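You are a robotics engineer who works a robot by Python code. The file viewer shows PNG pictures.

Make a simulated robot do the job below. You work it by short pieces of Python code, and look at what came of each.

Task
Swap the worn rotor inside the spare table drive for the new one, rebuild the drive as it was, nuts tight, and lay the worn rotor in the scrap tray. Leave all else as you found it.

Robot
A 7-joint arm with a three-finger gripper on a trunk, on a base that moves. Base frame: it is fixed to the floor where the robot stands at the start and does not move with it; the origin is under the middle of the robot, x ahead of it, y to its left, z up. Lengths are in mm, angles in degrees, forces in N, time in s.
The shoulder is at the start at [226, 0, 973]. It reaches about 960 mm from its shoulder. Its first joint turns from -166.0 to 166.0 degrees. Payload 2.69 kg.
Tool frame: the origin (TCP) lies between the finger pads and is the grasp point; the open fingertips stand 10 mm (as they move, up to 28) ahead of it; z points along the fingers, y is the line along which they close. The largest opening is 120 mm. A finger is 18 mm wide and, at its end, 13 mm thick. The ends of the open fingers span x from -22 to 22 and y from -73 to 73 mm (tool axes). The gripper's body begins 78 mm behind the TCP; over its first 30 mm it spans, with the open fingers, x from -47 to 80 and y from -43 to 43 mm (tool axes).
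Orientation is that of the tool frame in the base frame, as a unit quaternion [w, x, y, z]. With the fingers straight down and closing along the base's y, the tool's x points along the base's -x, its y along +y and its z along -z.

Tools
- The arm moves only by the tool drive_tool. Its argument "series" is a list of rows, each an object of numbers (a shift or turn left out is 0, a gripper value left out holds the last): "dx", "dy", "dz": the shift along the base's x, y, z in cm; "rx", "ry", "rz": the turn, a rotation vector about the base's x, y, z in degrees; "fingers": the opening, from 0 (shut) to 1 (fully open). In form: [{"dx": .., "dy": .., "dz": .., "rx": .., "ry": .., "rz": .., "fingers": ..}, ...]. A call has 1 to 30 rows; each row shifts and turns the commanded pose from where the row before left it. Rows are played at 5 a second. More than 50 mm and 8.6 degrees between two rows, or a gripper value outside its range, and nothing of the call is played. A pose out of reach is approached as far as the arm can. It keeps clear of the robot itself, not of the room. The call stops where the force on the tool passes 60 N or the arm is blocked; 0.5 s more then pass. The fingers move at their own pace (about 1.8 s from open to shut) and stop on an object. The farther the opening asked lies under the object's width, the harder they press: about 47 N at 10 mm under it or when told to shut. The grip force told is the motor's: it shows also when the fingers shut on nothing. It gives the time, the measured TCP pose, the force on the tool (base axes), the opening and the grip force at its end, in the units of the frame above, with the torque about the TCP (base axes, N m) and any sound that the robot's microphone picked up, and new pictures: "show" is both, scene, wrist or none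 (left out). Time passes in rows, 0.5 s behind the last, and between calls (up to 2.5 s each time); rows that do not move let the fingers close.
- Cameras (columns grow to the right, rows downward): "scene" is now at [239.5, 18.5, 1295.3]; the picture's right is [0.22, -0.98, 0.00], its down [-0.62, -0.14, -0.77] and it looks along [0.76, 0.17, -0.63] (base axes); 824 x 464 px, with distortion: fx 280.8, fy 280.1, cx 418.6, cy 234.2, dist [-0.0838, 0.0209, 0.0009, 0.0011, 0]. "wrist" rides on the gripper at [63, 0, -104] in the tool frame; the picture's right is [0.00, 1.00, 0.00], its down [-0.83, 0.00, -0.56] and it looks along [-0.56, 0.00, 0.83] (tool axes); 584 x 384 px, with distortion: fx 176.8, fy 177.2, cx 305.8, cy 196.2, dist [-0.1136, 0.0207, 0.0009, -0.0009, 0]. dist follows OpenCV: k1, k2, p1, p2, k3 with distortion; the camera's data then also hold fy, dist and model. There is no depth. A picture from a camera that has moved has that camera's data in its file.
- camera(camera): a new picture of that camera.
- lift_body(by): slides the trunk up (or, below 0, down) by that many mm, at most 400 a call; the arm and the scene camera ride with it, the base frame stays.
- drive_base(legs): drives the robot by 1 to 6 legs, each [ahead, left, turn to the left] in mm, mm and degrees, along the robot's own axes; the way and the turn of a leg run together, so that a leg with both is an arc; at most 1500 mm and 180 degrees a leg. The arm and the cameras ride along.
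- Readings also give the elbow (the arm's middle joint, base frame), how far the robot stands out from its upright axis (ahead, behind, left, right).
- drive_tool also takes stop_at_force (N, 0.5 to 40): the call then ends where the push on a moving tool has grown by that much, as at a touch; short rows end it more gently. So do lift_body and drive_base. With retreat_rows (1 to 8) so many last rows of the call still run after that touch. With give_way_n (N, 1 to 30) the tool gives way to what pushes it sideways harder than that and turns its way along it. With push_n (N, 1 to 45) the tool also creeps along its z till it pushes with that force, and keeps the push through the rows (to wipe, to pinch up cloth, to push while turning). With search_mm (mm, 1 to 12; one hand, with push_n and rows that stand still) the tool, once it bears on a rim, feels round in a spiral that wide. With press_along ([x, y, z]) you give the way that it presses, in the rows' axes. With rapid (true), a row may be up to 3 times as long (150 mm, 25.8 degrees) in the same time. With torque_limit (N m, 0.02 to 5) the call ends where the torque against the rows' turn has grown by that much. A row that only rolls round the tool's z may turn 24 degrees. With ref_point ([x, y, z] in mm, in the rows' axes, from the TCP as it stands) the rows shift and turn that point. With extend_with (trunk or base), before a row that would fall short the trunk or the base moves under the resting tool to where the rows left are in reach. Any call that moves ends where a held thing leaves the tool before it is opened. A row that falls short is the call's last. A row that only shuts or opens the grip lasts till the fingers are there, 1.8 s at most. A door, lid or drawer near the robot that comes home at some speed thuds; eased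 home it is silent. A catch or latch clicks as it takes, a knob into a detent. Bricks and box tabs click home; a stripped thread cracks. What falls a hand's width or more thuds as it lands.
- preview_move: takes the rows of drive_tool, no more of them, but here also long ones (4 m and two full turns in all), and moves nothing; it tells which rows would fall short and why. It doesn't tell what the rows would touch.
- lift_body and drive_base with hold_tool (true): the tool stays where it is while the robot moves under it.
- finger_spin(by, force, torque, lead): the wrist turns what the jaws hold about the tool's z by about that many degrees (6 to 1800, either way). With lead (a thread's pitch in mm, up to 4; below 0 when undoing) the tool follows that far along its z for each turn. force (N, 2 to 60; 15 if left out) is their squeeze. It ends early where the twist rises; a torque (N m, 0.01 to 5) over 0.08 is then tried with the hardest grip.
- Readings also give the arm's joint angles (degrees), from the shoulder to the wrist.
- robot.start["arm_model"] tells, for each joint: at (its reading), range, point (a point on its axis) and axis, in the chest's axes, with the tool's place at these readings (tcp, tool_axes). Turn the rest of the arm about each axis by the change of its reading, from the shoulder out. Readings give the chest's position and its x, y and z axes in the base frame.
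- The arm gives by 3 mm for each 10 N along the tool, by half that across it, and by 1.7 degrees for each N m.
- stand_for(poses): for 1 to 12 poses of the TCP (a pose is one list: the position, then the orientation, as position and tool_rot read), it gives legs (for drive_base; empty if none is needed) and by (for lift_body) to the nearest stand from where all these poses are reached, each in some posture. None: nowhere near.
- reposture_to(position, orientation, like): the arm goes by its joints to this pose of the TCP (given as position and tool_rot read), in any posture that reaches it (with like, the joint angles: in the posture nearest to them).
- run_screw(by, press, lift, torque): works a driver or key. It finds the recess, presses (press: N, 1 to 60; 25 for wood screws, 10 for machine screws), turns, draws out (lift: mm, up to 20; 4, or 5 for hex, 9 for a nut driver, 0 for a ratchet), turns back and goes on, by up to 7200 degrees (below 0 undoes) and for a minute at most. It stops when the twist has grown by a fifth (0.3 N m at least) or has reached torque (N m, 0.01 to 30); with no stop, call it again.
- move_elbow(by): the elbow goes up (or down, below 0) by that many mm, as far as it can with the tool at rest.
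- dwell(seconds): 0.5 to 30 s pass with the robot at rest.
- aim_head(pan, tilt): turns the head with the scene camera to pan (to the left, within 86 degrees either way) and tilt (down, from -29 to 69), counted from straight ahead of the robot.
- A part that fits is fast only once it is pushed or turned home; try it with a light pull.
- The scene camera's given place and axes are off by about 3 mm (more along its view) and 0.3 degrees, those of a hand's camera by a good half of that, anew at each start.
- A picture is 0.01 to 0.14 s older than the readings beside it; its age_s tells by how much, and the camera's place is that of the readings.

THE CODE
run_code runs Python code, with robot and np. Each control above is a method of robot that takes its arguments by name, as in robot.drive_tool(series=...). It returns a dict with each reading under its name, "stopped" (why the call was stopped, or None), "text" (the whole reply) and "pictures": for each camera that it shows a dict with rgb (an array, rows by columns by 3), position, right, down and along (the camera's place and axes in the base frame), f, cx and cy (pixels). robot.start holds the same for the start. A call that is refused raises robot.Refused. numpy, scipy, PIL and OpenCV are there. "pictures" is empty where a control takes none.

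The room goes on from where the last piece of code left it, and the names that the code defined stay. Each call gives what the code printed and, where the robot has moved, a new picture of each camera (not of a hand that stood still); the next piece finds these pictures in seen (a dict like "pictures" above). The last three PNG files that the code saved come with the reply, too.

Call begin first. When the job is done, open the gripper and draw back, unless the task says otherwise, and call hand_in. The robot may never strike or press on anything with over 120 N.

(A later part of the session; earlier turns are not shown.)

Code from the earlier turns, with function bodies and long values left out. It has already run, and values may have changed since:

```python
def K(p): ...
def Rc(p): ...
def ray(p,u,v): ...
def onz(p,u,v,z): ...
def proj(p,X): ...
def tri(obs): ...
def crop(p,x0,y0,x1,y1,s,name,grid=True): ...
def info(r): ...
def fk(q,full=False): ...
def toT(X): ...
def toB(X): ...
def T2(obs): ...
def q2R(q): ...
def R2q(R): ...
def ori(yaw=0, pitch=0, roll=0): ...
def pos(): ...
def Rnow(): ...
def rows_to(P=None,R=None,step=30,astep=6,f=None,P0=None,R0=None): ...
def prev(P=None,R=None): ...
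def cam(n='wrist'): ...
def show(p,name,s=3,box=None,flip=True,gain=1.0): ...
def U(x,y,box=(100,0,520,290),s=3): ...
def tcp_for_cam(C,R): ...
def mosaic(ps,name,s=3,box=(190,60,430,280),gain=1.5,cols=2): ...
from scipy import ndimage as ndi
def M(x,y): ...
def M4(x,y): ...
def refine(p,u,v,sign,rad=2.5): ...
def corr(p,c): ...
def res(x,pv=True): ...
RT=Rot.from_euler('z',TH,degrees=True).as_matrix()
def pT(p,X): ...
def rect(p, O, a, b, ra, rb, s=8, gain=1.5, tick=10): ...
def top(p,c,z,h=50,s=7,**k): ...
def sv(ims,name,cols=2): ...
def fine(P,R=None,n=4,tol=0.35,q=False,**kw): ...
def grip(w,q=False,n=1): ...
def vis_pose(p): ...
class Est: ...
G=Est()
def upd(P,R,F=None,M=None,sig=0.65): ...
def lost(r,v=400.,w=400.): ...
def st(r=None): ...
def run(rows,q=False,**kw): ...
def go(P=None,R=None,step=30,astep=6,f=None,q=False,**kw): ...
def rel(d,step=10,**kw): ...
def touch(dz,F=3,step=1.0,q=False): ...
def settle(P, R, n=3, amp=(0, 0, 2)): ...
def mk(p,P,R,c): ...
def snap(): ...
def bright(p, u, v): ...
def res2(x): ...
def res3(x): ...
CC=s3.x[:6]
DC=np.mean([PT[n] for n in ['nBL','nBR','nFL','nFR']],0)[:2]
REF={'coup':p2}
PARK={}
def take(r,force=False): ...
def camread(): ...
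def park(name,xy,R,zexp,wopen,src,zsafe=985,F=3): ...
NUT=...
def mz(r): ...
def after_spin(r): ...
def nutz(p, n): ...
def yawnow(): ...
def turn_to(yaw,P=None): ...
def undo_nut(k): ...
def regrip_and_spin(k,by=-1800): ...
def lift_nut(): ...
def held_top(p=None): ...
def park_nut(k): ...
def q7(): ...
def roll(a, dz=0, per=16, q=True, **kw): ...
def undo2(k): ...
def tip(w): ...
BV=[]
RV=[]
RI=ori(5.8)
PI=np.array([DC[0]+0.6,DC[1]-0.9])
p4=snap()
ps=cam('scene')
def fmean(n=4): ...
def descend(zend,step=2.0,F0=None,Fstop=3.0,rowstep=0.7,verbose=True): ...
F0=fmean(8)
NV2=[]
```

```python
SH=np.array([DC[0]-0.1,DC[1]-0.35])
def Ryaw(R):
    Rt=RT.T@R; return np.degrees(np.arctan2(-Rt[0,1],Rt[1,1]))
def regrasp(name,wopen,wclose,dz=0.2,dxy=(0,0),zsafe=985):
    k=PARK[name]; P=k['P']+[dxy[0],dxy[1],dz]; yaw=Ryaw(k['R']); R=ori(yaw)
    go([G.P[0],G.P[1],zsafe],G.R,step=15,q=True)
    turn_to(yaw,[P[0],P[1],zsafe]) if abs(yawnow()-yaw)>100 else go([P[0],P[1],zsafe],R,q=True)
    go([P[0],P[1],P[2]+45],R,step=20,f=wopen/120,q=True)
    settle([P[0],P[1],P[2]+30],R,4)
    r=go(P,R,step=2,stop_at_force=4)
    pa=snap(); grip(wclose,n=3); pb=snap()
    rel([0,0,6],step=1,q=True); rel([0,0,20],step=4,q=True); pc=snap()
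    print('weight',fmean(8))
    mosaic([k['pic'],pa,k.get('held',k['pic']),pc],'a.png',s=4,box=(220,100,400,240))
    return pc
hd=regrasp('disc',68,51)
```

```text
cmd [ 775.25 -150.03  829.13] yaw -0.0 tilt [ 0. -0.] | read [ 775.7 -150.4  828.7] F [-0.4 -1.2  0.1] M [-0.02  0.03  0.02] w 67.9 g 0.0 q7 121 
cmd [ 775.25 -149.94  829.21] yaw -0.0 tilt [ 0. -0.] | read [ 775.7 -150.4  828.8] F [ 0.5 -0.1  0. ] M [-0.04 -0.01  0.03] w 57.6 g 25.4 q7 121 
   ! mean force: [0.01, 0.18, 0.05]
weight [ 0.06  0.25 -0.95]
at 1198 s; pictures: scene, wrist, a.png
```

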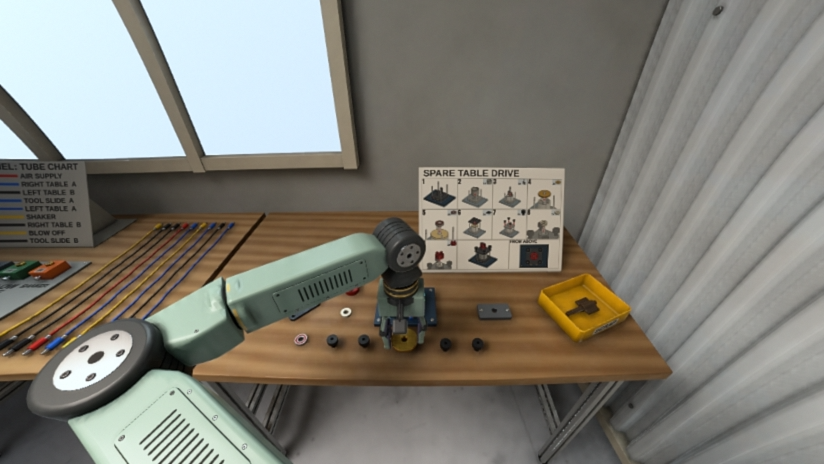

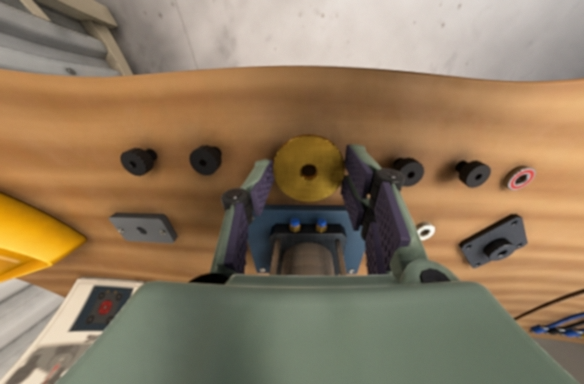

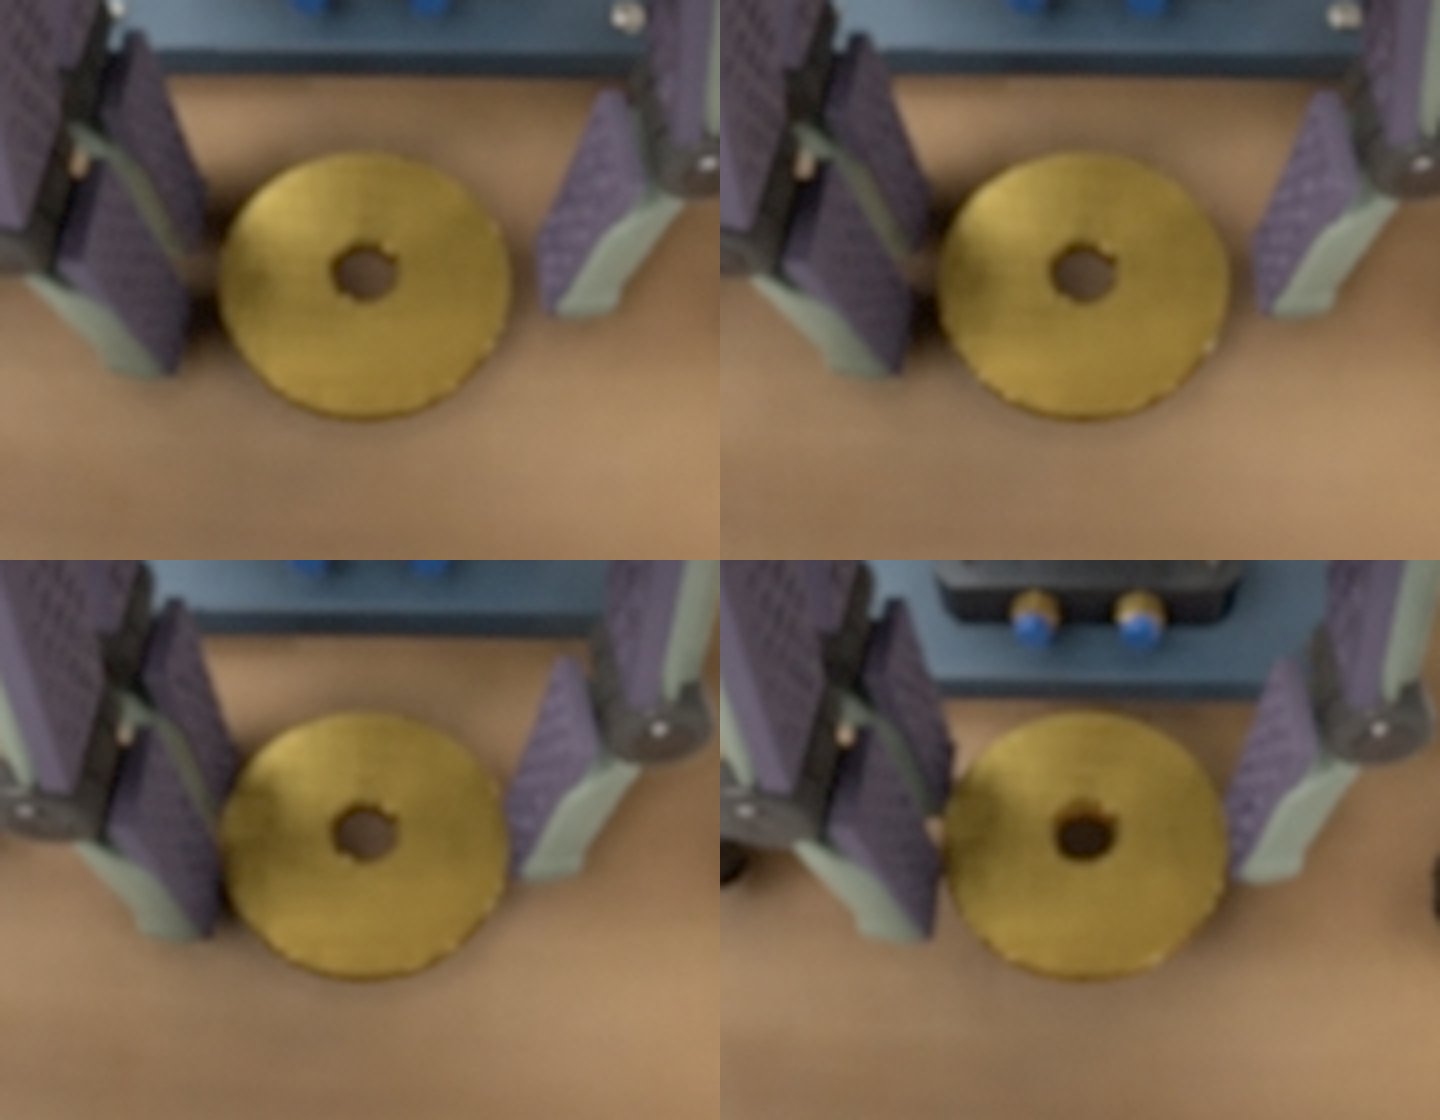

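```python
def approach(xy,R,z,zsafe=985):
    go([G.P[0],G.P[1],zsafe],G.R,step=15,q=True)
    go([xy[0],xy[1],zsafe],R,step=20,q=True)
    go([xy[0],xy[1],z+8],R,step=8,q=True)
    settle([xy[0],xy[1],z],R,5); st()
approach((890.3,-149.85),ori(0),953)
F0=fmean(8); print(F0)
ok=descend(899,4,F0,3)
pa=snap(); mosaic([REF['disc'],pa],'a.png',s=4,box=(220,100,400,240))
```

```text
cmd [ 890.3  -149.85  953.  ] yaw 0.0 tilt [0. 0.] | read [ 891.2 -149.6  953.2] F [-0.1  0.2 -2.3] M [0.02 0.   0.03] w 57.6 g 25.0 q7 133 
[-0.15  0.11 -1.17]
[ 890.3 -149.9  949. ] [0.2 0.1 0.3] 
[ 890.2 -149.9  945. ] [ 0.1  0.  -0.3] 
[ 890.2 -149.9  941. ] [-0.2 -0.1  0.2] 
[ 890.2 -149.9  937. ] [ 0.3 -0.2 -0.1] 
[ 890.2 -149.9  932.9] [ 0.2 -0.1  0. ] 
[ 890.2 -150.   928.8] [ 0.3  0.1 -0.4] 
[ 890.2 -149.9  924.8] [ 0.5 -0.2 -0.1] 
[ 890.2 -150.   920.7] [ 0.2 -0.3  0.1] 
[ 890.3 -150.1  916.6] [ 0.3 -0.  -0.3] 
[ 890.2 -150.1  912.5] [ 0.4 -0.1 -0.1] 
[ 890.2 -150.1  908.4] [ 0.2 -0.2 -0.1] 
[ 890.3 -150.1  904.2] [ 0.1 -0.1 -0.4] 
[ 890.2 -150.1  899.9] [-0.  -0.   1.8] STOP
at 1243 s; pictures: scene, wrist, a.png
```

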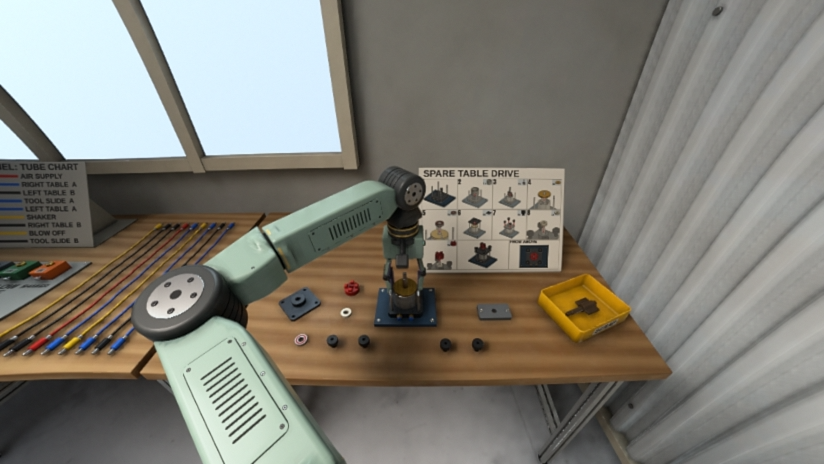

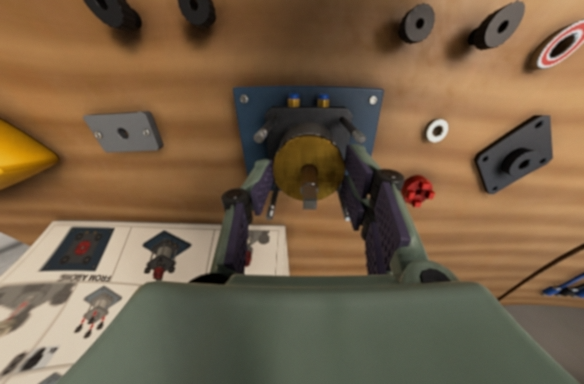

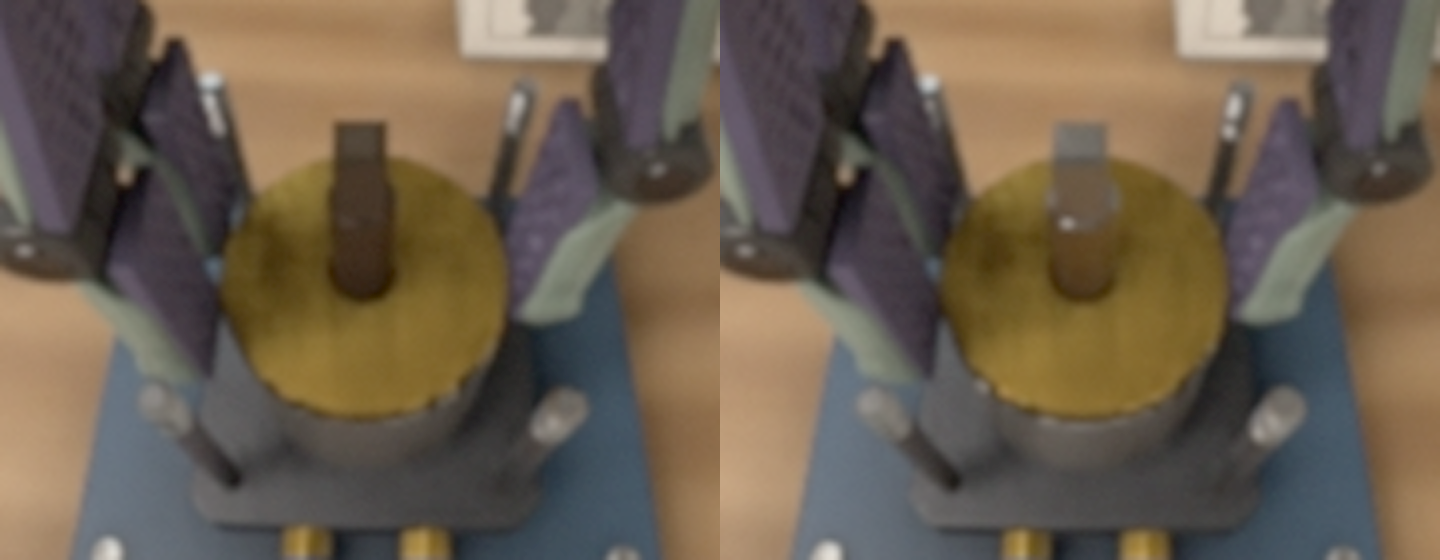

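```python
def release(w0,w1,up=30):
    ws=list(np.linspace(w0,w1,6))
    run([{'fingers':float(w/120)} for w in ws]+[{},{}],q=True)
    p=snap()
    rel([0,0,up],step=3,stop_at_force=4); return p
release(54,68,45)
hb=regrasp('bear',38,22,dz=-0.5)
```

```text
cmd [ 890.21 -150.06  945.01] yaw -0.1 tilt [0.  0.1] | read [ 890.2 -150.1  944.6] F [-0.5  0.1 -0.4] M [-0.02  0.01 -0.01] w 67.5 g 0.0 q7 133 
cmd [790.03  89.84 829.94] yaw 45.0 tilt [-0. -0.] | read [789.4  90.3 829.8] F [-0.3  0.3  0.5] M [-0.02  0.01  0.03] w 37.6 g 0.1 q7 116 
cmd [790.04  89.88 829.97] yaw 45.0 tilt [-0. -0.] | read [789.4  90.4 829.8] F [-0.3  0.  -1.1] M [0.01 0.02 0.  ] w 27.7 g 22.3 q7 116 
   ! mean force: [0.12, 0.15, 0.06]
weight [ 0.01  0.06 -0.1 ]
at 1268 s; pictures: scene, wrist, a.png
```

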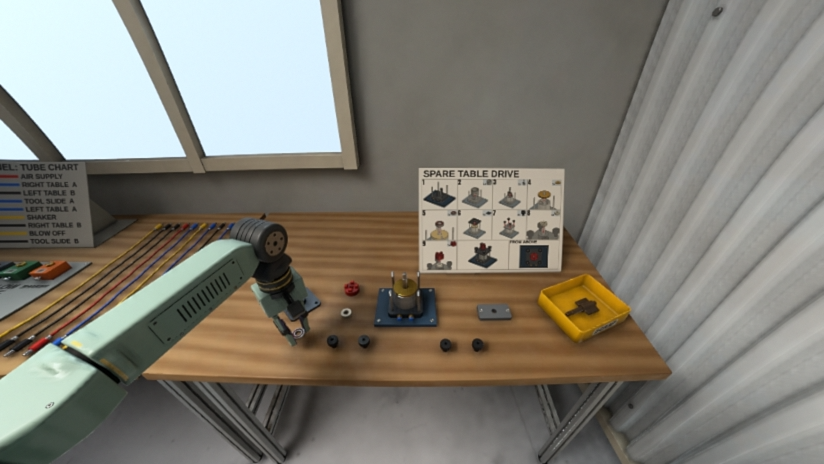

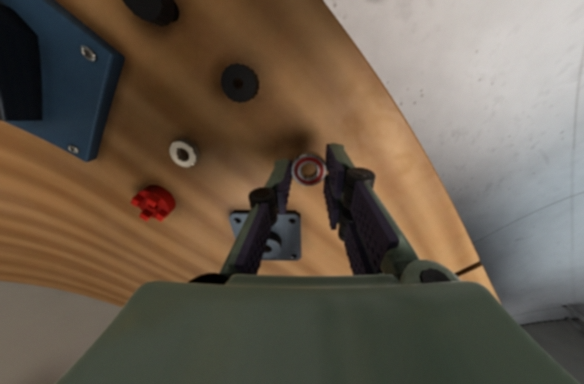

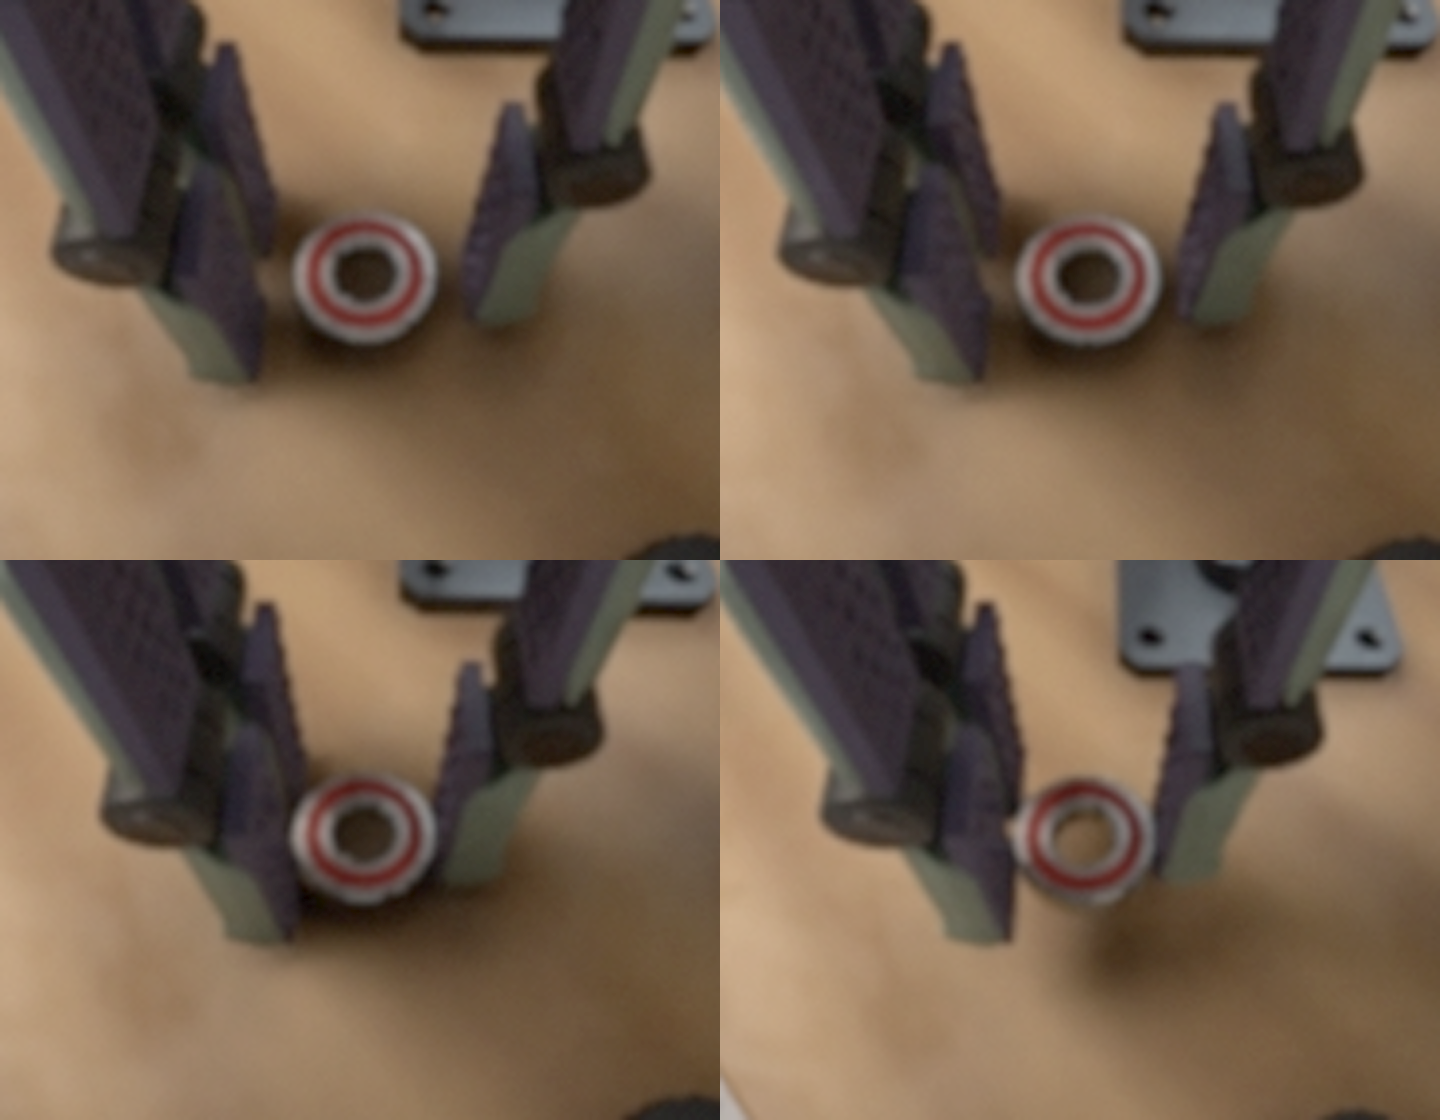

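```python
def inhand(p,u,v,zt):
    # tool-frame point on the plane z=zt
    q=mk(p,np.zeros(3),np.eye(3),CC); d=ray(q,u,v); o=q['position']; return o+d*(zt-o[2])/d[2]
def ringfit(p,zt,rad,chan,c0=(0,0),rng=2.0,w=0.0):
    # centre (tool x,y) of the circle that best matches the channel
    q=mk(p,np.zeros(3),np.eye(3),CC); th=np.linspace(0,2*np.pi,72,endpoint=False)
    im=chan(p['rgb'].astype(float))
    def val(cx,cy,r):
        X=np.c_[cx+r*np.cos(th),cy+r*np.sin(th),np.full(72,zt)]; uv=proj(q,X)
        return ndi.map_coordinates(im,[uv[:,1],uv[:,0]],order=3 if False else 1)
    best=None
    for cx in np.arange(-rng,rng+.01,.1)+c0[0]:
        for cy in np.arange(-rng,rng+.01,.1)+c0[1]:
            s_=val(cx,cy,rad).mean() if not w else np.abs(val(cx,cy,rad-w)-val(cx,cy,rad+w)).mean()
            if best is None or s_>best[0]: best=(s_,cx,cy)
    return np.array(best[1:])
red=lambda a:(a[...,0]-a[...,1])/(a.sum(2)+30)
o0=ringfit(PARK['bear']['held'],21,10,red); o1=ringfit(hb,21,10,red); print(o0,o1)
d=o1-o0
tgt=np.array([890.3+d[0],-149.9-d[1]]); print(tgt)
approach(tgt,ori(0),953.5)
F0=fmean(8); print(F0)
ok=descend(905,4,F0,3)
pa=snap(); mosaic([REF['bear'],pa],'a.png',s=4,box=(220,100,400,240))
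```

```text
[1.4 0.4] [2.  0.3]
[ 890.9 -149.8]
cmd [ 890.9 -149.8  953.5] yaw 0.0 tilt [0. 0.] | read [ 891.2 -149.8  952.8] F [-0.5  0.2 -0.1] M [-0.01  0.04  0.04] w 27.7 g 22.1 q7 134 
[0.02 0.03 0.04]
[ 890.9 -149.8  949.5] [ 0.2  0.  -0.4] 
[ 890.9 -149.9  945.5] [-0.1 -0.1 -0.2] 
[ 890.9 -149.9  941.4] [-0.1 -0.1  0. ] 
[ 890.9 -149.9  937.4] [ 0.4 -0.2 -0.2] 
[ 890.9 -149.9  933.4] [ 0.2  0.1 -0.3] 
[ 890.9 -150.   929.3] [ 0.3 -0.2 -0.6] 
[ 890.9 -150.   925.3] [-0.1 -0.1 -0.3] 
[ 891.  -150.   921.2] [ 0.2 -0.2 -0.2] 
[ 891.  -150.   917.1] [-0.1 -0.2 -0.2] 
[ 890.9 -150.   913. ] [ 0.7 -0.4 -0.5] 
[ 891.  -150.   908.9] [ 0.6 -0.1 -0.4] 
[ 891.  -150.   907.2] [ 0.4 -0.1 -0. ] STOP
at 1310 s; pictures: scene, wrist, a.png
```

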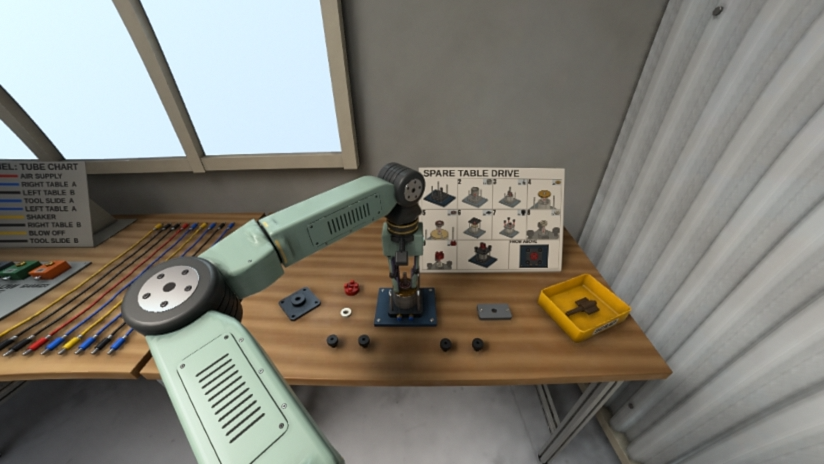

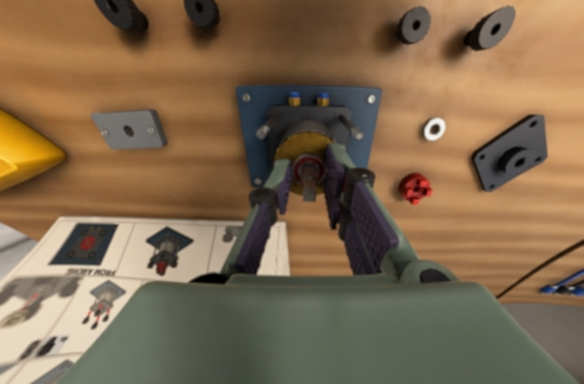

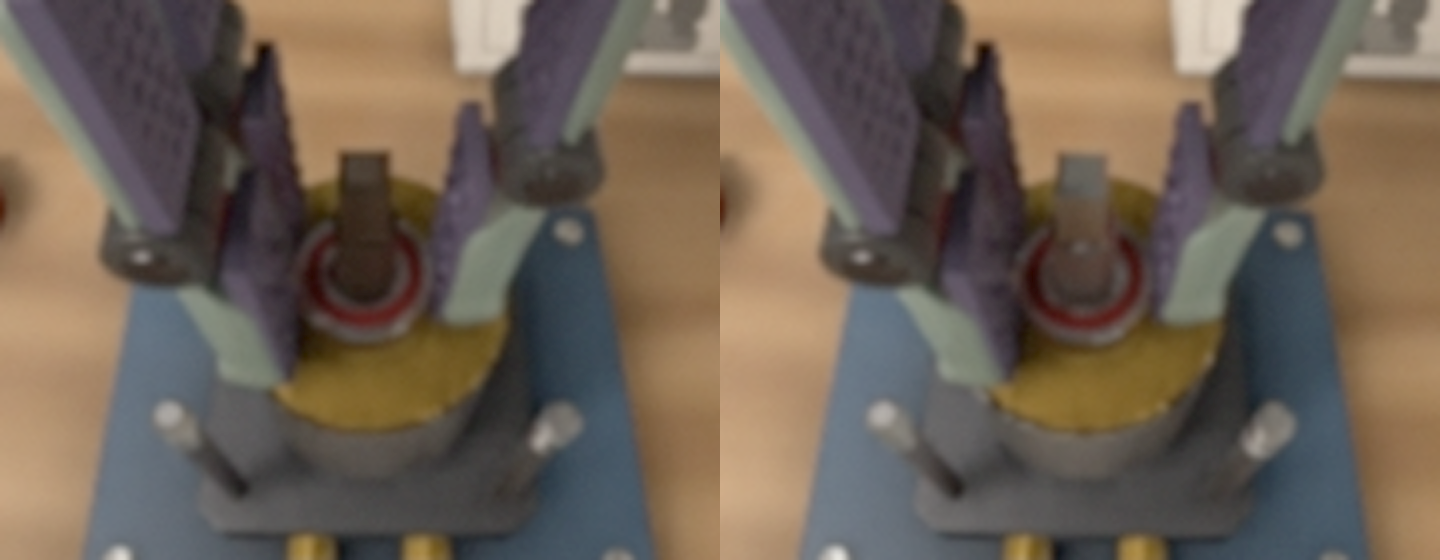

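```python
for i in range(3):
    rel([0,0,-0.6],q=True); f=fmean()-F0; print(np.round(G.P,1),np.round(f,1))
    if f[2]>3: break
rel([0,0,1.0],q=True)
release(25,38,38)
grip(120,q=True); go([DC[0],DC[1],945],ori(0),q=True); b1=snap()
go([DC[0],DC[1],960],ori(0),q=True); go([DC[0]-55,DC[1],925],ori(0,30),step=15,q=True); b2=snap()
go([DC[0]-20,DC[1],975],ori(0,0),q=True)
sv([top(p,DC,876.7,40,8.5,gain=1.5) for p in (BV[0],b1)]+[rect(p,[DC[0]-14,DC[1],0],[0,-1,0],[0,0,1],(-40,40),(850,930),8.5,gain=1.5) for p in (BV[4],b2)],'a.png')
```

```text
[ 890.9 -149.9  906.7] [0.2 0.2 2.4]
[ 891.  -150.   906.2] [ 0.5 -0.1  2.8]
[ 891.  -150.   905.6] [0.6 0.2 4.8]
cmd [ 890.95 -149.81  944.75] yaw 0.0 tilt [ 0.1 -0.1] | read [ 891.3 -149.9  944.8] F [-0.9 -0.2 -0.2] M [-0.01  0.01  0.05] w 37.7 g 0.1 q7 133
at 1325 s; pictures: scene, wrist, a.png
```

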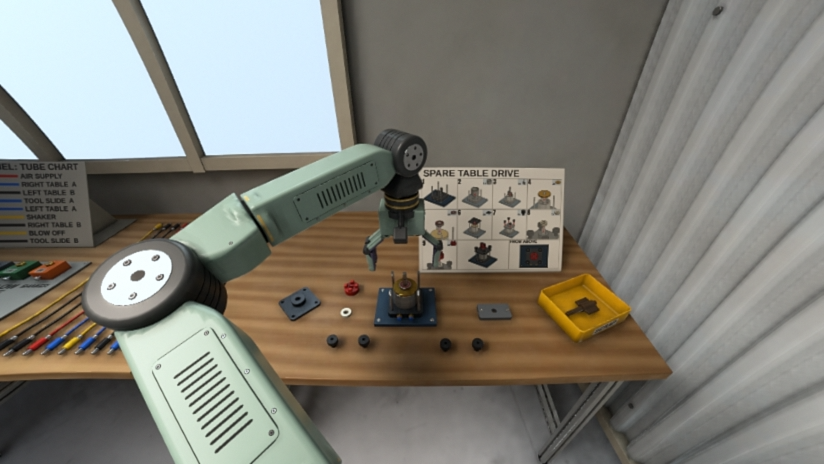

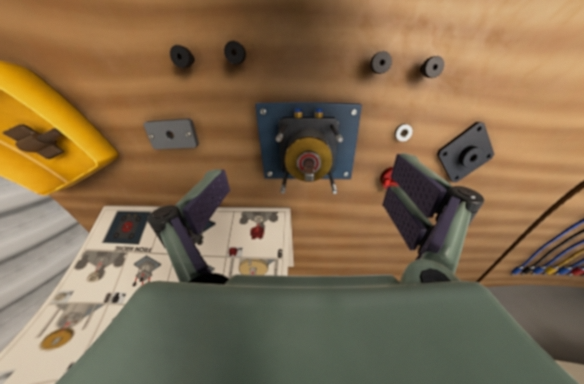

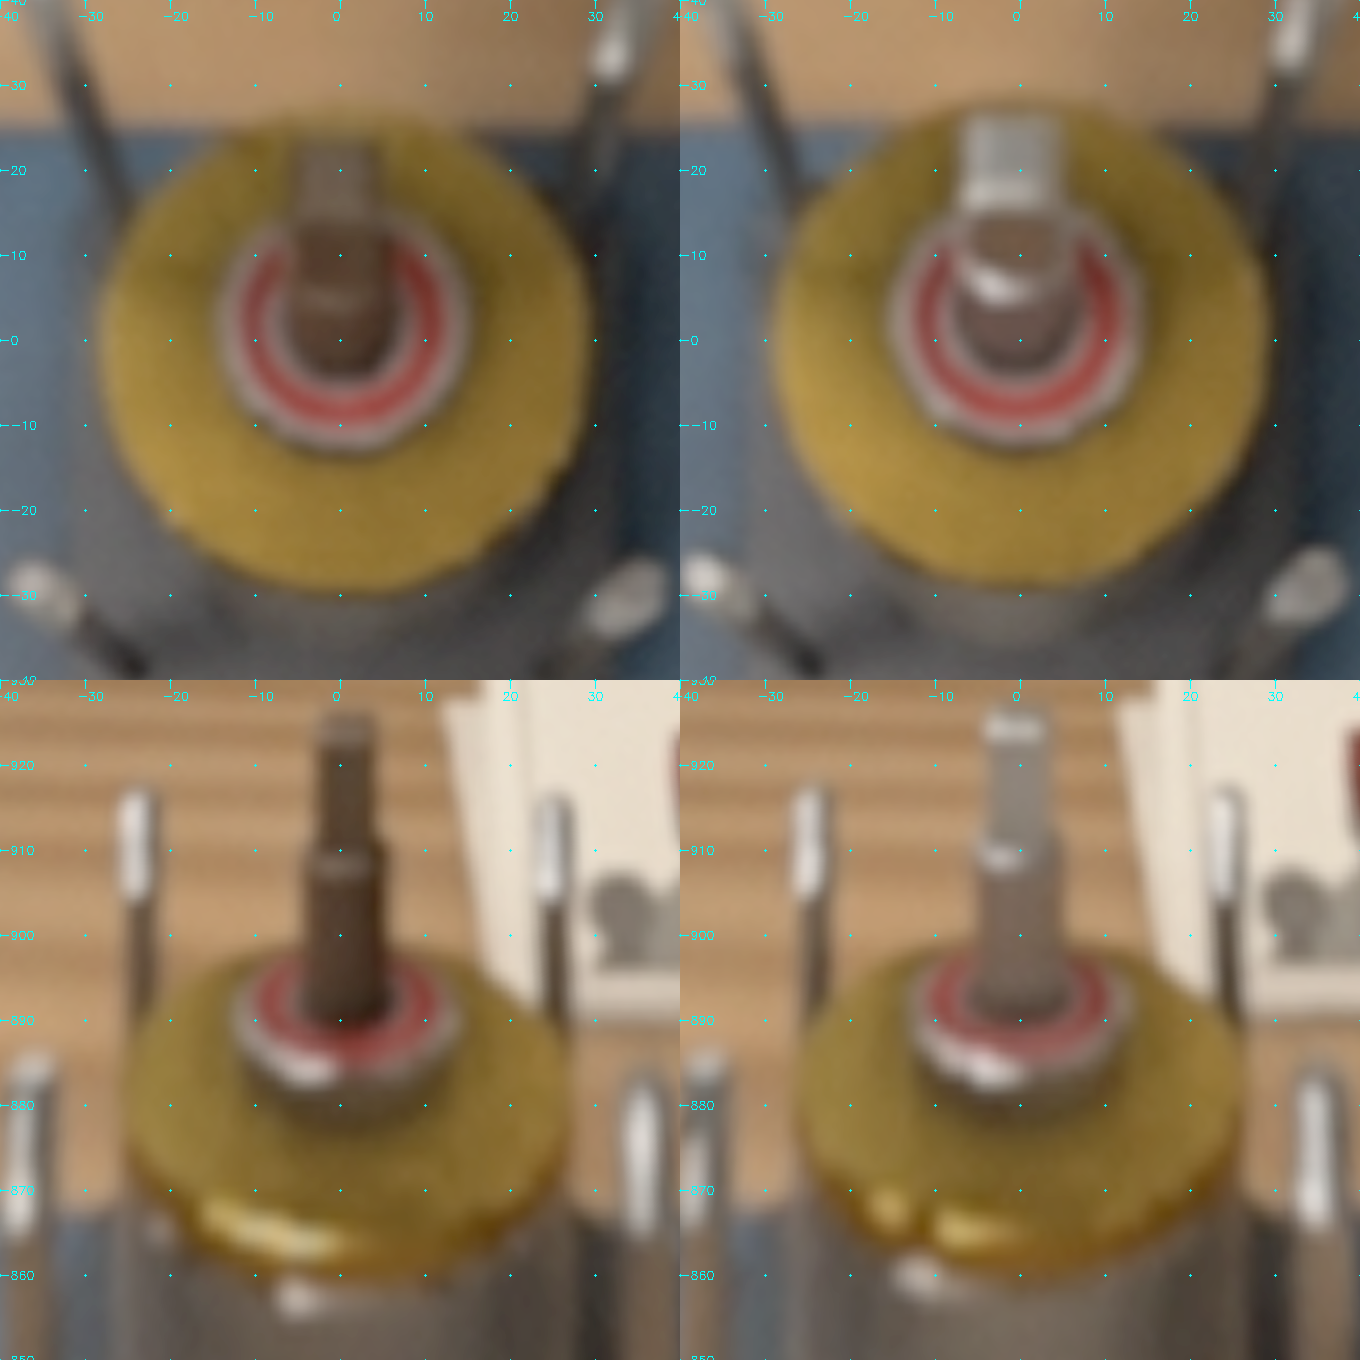

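```python
hc=regrasp('cover',96,76,dz=0.0)
def holes(p,zt=15.5):
    q=mk(p,np.zeros(3),np.eye(3),CC); out=[]
    for sx,sy in [(1,1),(1,-1),(-1,1),(-1,-1)]:
        out.append(ringfit(p,zt,3.7,lambda a:a.mean(2),c0=(32*sx,32*sy),rng=1.5,w=1.0)-[32*sx,32*sy])
    return np.array(out)
print(holes(PARK['cover']['held'])); print(holes(hc))
def hrect(p,zt,h=50,s=7): 
    q=mk(p,np.zeros(3),ori(0),CC); return top(q,(0,0),-zt,h,s,gain=1.6)
sv([hrect(REF['cover_held'],15.5),hrect(hc,15.5)],'b.png')
```

```text
cmd [899.93 130.08 823.82] yaw 45.0 tilt [-0.  0.] | read [899.  129.  823.8] F [0.8 0.3 0.1] M [-0.01 -0.01  0.05] w 95.9 g 0.1 q7 126 
cmd [899.96 130.12 823.81] yaw 45.0 tilt [-0.  0.] | read [898.9 129.  823.7] F [0.4 0.2 0. ] M [ 0.03 -0.17 -0.03] w 84.2 g 37.4 q7 126 
   ! mean force: [0.06, -0.48, -0.14]
weight [ 0.08  0.14 -1.58]
[[ 0.3 -0.2]
 [ 0.4  1. ]
 [ 0.9 -0.4]
 [ 1.3  0.4]]
[[0.8 0.6]
 [1.  1.1]
 [0.1 0.2]
 [0.8 0.2]]
at 1345 s; pictures: scene, wrist, a.png, b.png
```

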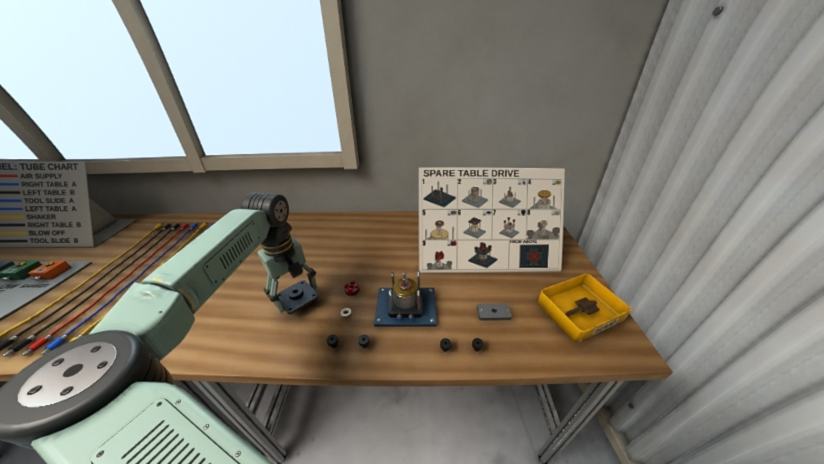

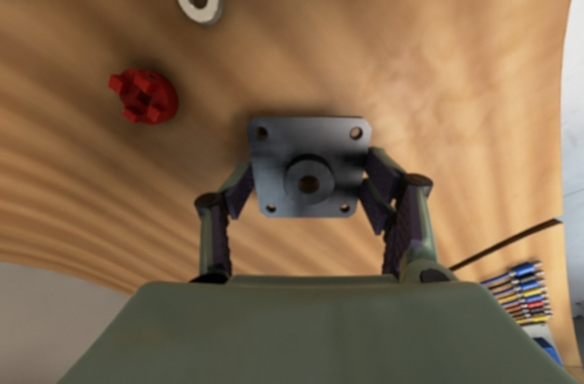

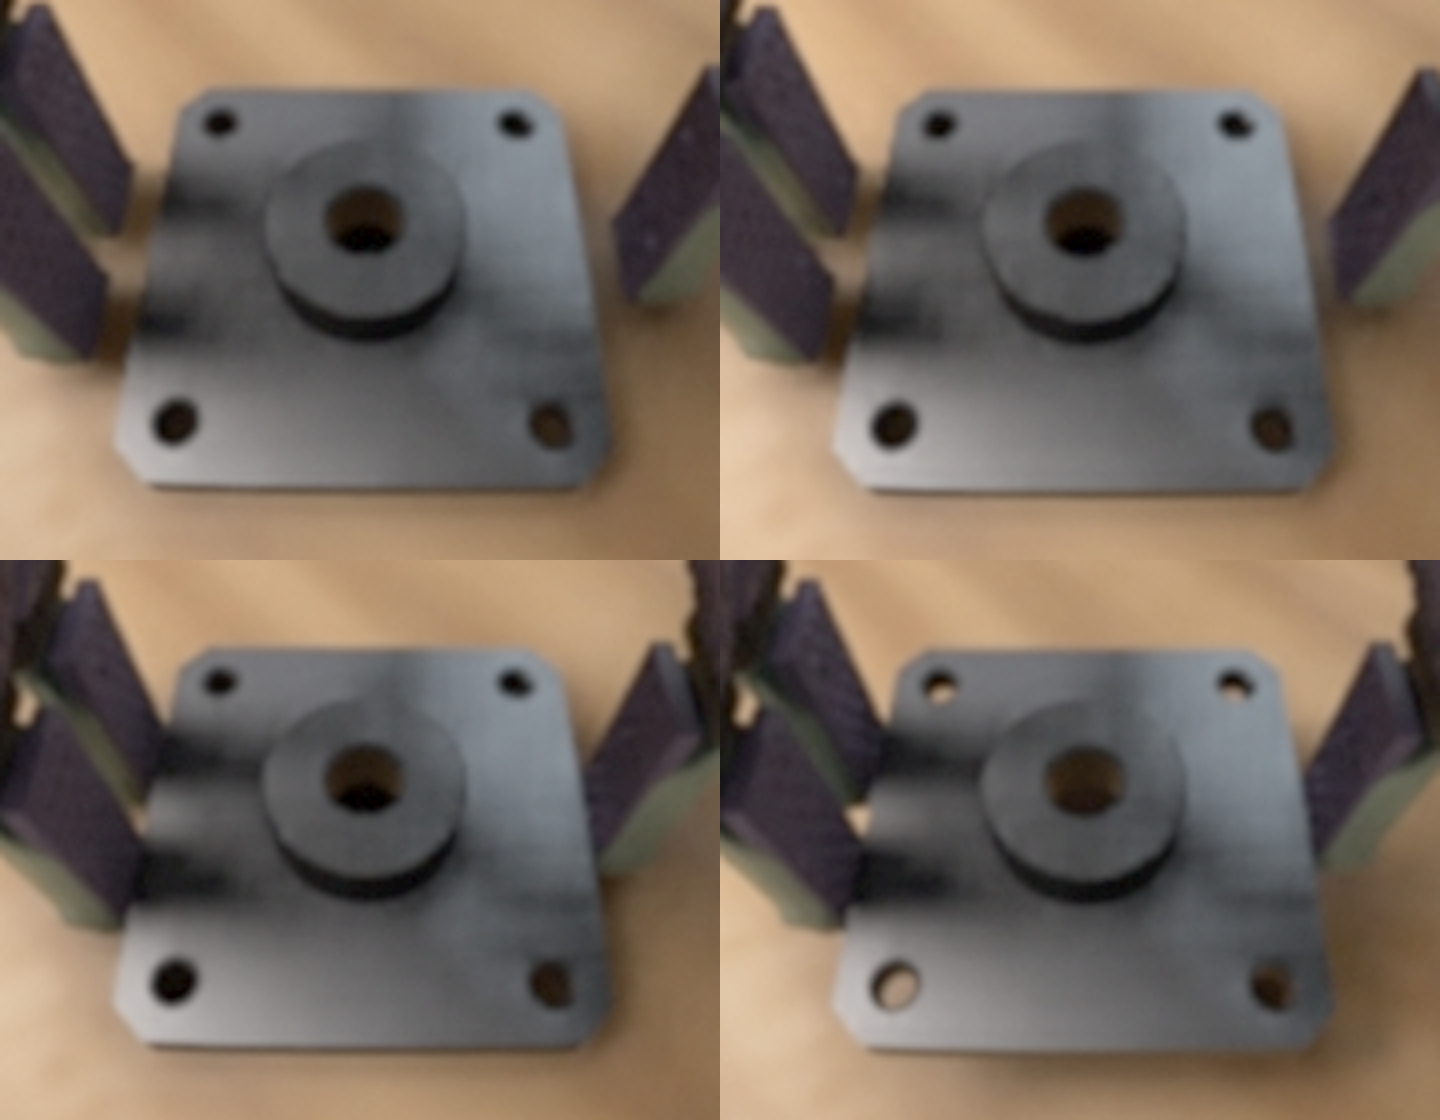

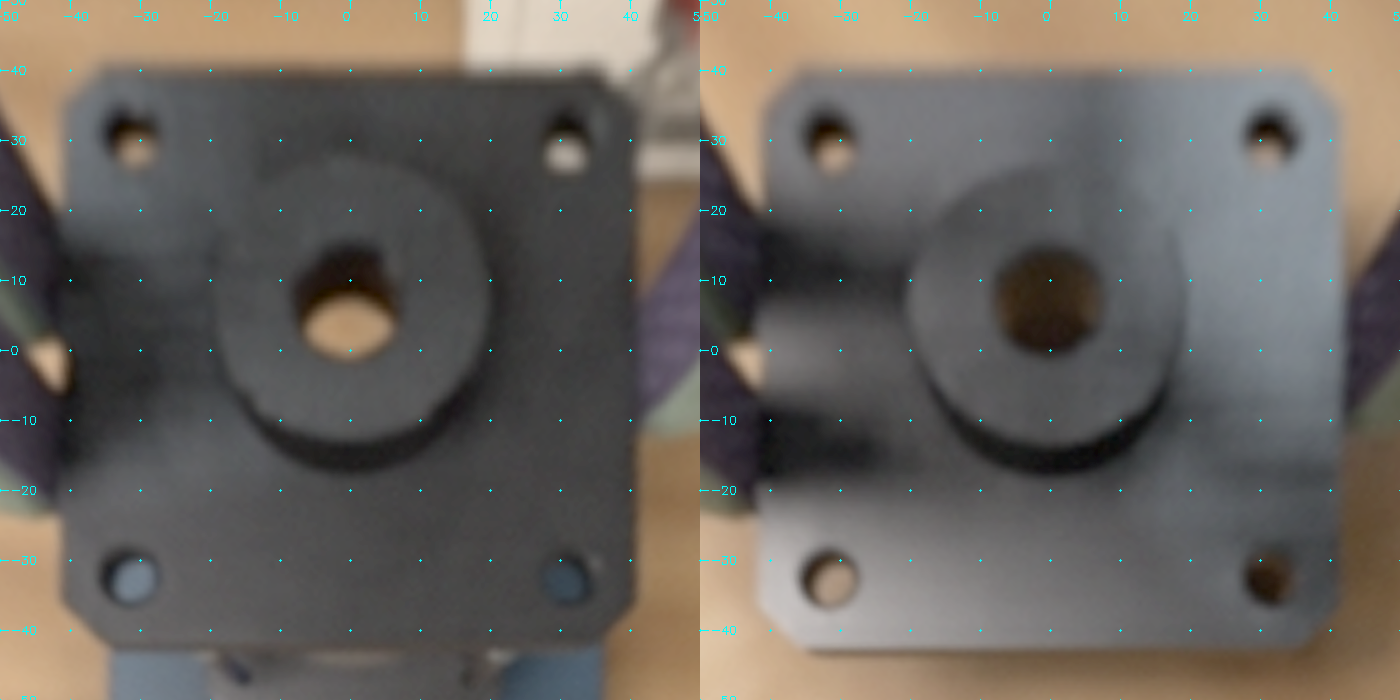

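```python
approach((890.7,-149.7),ori(-0.2),948)
F0=fmean(8); print(F0)
ok=descend(899,4,F0,3.5)
pa=snap(); mosaic([REF['cover'],pa],'a.png',s=3,box=(190,80,430,280))
```

```text
cmd [ 890.7 -149.7  948. ] yaw -0.2 tilt [0. 0.] | read [ 892.1 -150.8  946.5] F [ 0.8  0.1 -1. ] M [ 0.01  0.01 -0.02] w 84.2 g 37.3 q7 134 
[-0.2   0.08 -1.57]
[ 890.7 -149.7  944. ] [ 0.1 -0.  -0.2] 
[ 890.7 -149.7  940. ] [ 0.1 -0.1  0.1] 
[ 890.7 -149.7  936. ] [0.4 0.2 0.1] 
[ 890.7 -149.8  932. ] [ 0.2 -0.1 -0.2] 
[ 890.7 -149.8  928. ] [ 0.1 -0.2 -0. ] 
[ 890.7 -149.8  924. ] [ 0.1 -0.1 -0.1] 
[ 890.7 -149.8  919.8] [0.6 0.2 0.1] 
[ 890.7 -149.9  915.7] [ 0.2  0.1 -0.1] 
[ 890.7 -149.8  911.7] [-0.1  0.2 -0.2] 
[ 890.7 -149.8  907.4] [ 0.7 -0.2 -0.2] 
[ 890.7 -149.8  903.4] [ 0.5 -0.2 -0.1] 
[ 890.6 -149.8  899.6] [ 0.7 -0.2 -0.3] STOP
at 1389 s; pictures: scene, wrist, a.png
```

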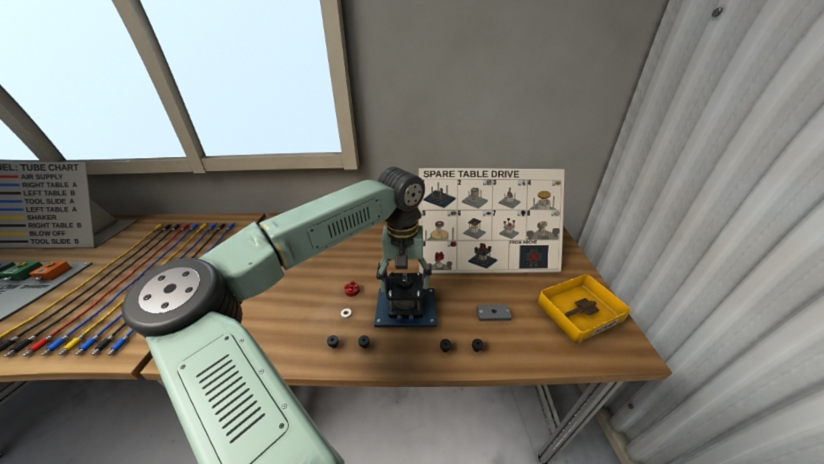

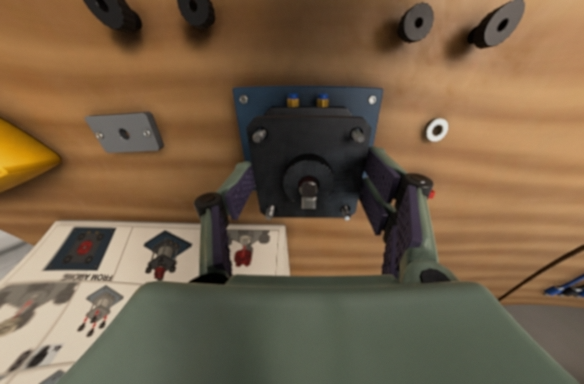

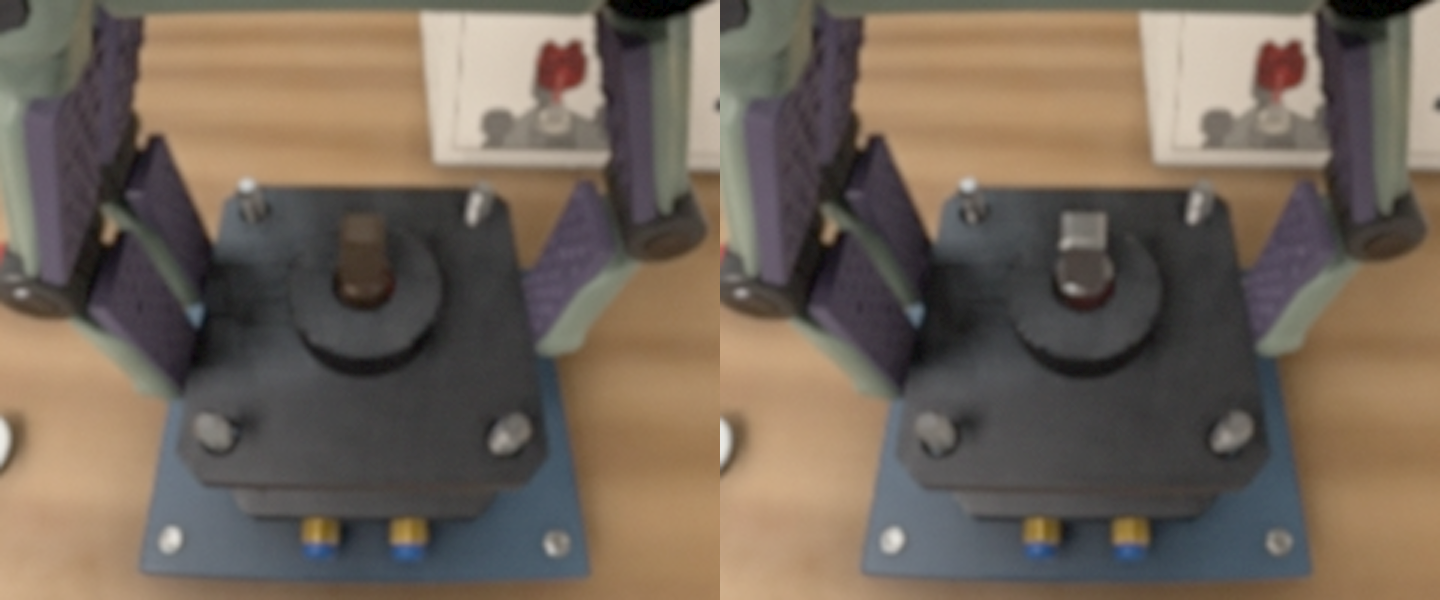

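```python
for i in range(4):
    rel([0,0,-0.6],q=True); f=fmean()-F0; print(np.round(G.P,1),np.round(f,1))
    if f[2]>5: break
rel([0,0,1.2],q=True)
release(80,98,55)
def nut_xy(p,xy,z):
    u,v=pT(p,[xy[0],xy[1],z])[0]
    for _ in range(2): u,v=refine(p,u,v,-1,3.0)
    return toT(onz(p,u,v,z))[:2]
def pick_nut(k):
    P=PARK['n'+k]['P'].copy(); P[2]=842.3; R=ori(45)
    go([G.P[0],G.P[1],985],G.R,step=15,q=True)
    turn_to(45,[P[0],P[1],985]) if abs(yawnow()-45)>100 else go([P[0],P[1],985],R,q=True)
    go([P[0],P[1],880],R,step=20,f=38/120,q=True)
    settle([P[0],P[1],868],R,3)
    go(P,R,step=2,stop_at_force=3,q=True)
    pa=snap(); xy=nut_xy(pa,P,824.5); print('nut seen off by',xy-G.P[:2])
    if np.linalg.norm(xy-G.P[:2])<2.5: go([xy[0],xy[1],P[2]],R,q=True)
    run([{'fingers':w/120} for w in (32,29,27,25,23,20,16)]+[{},{}]); pb=snap()
    rel([0,0,6],step=1,q=True); rel([0,0,20],step=4,q=True); pc=snap()
    d=nut_xy(pc,G.P,G.P[2]-17.8)-G.P[:2]; dt=(RT.T@G.R).T@np.array([d[0],d[1],0]); print('in hand (tool x,y)',dt[:2])
    mosaic([pa,pb,pc,REF['nut']],'a.png',s=5,box=(240,120,380,220),gain=2)
    return dt
dt=pick_nut('FL')
p=REF['nut']; d=nut_xy(p,NUT['FL'],909)-p['P'][:2]; print('ref',((RT.T@p['R']).T@np.array([d[0],d[1],0]))[:2])
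```

```text
[ 890.6 -149.8  899.5] [ 0.5 -0.2  1.1]
[ 890.5 -149.8  899. ] [ 0.6 -0.3  1.2]
[ 890.5 -149.8  898.4] [ 0.8 -0.   4.1]
[ 890.5 -149.8  897.9] [0.6 0.3 6.6]
cmd [ 890.5  -149.74  954.23] yaw -0.3 tilt [0. 0.] | read [ 890.7 -149.8  954.7] F [ 0.2 -0.2  0.2] M [-0.02  0.03  0.  ] w 97.3 g 0.0 q7 134 
nut seen off by [0.61 1.26]
cmd [780.44 -58.88 842.29] yaw 45.0 tilt [-0.  0.] | read [780.3 -58.8 842.2] F [-0.2 -0.5  0.6] M [ 0.01 -0.05  0.05] w 24.4 g 27.8 q7 92 
   ! mean force: [-0.13, 0.04, -0.07]
in hand (tool x,y) [0.39 0.39]
ref [0.09 0.29]
at 1419 s; pictures: scene, wrist, a.png
```

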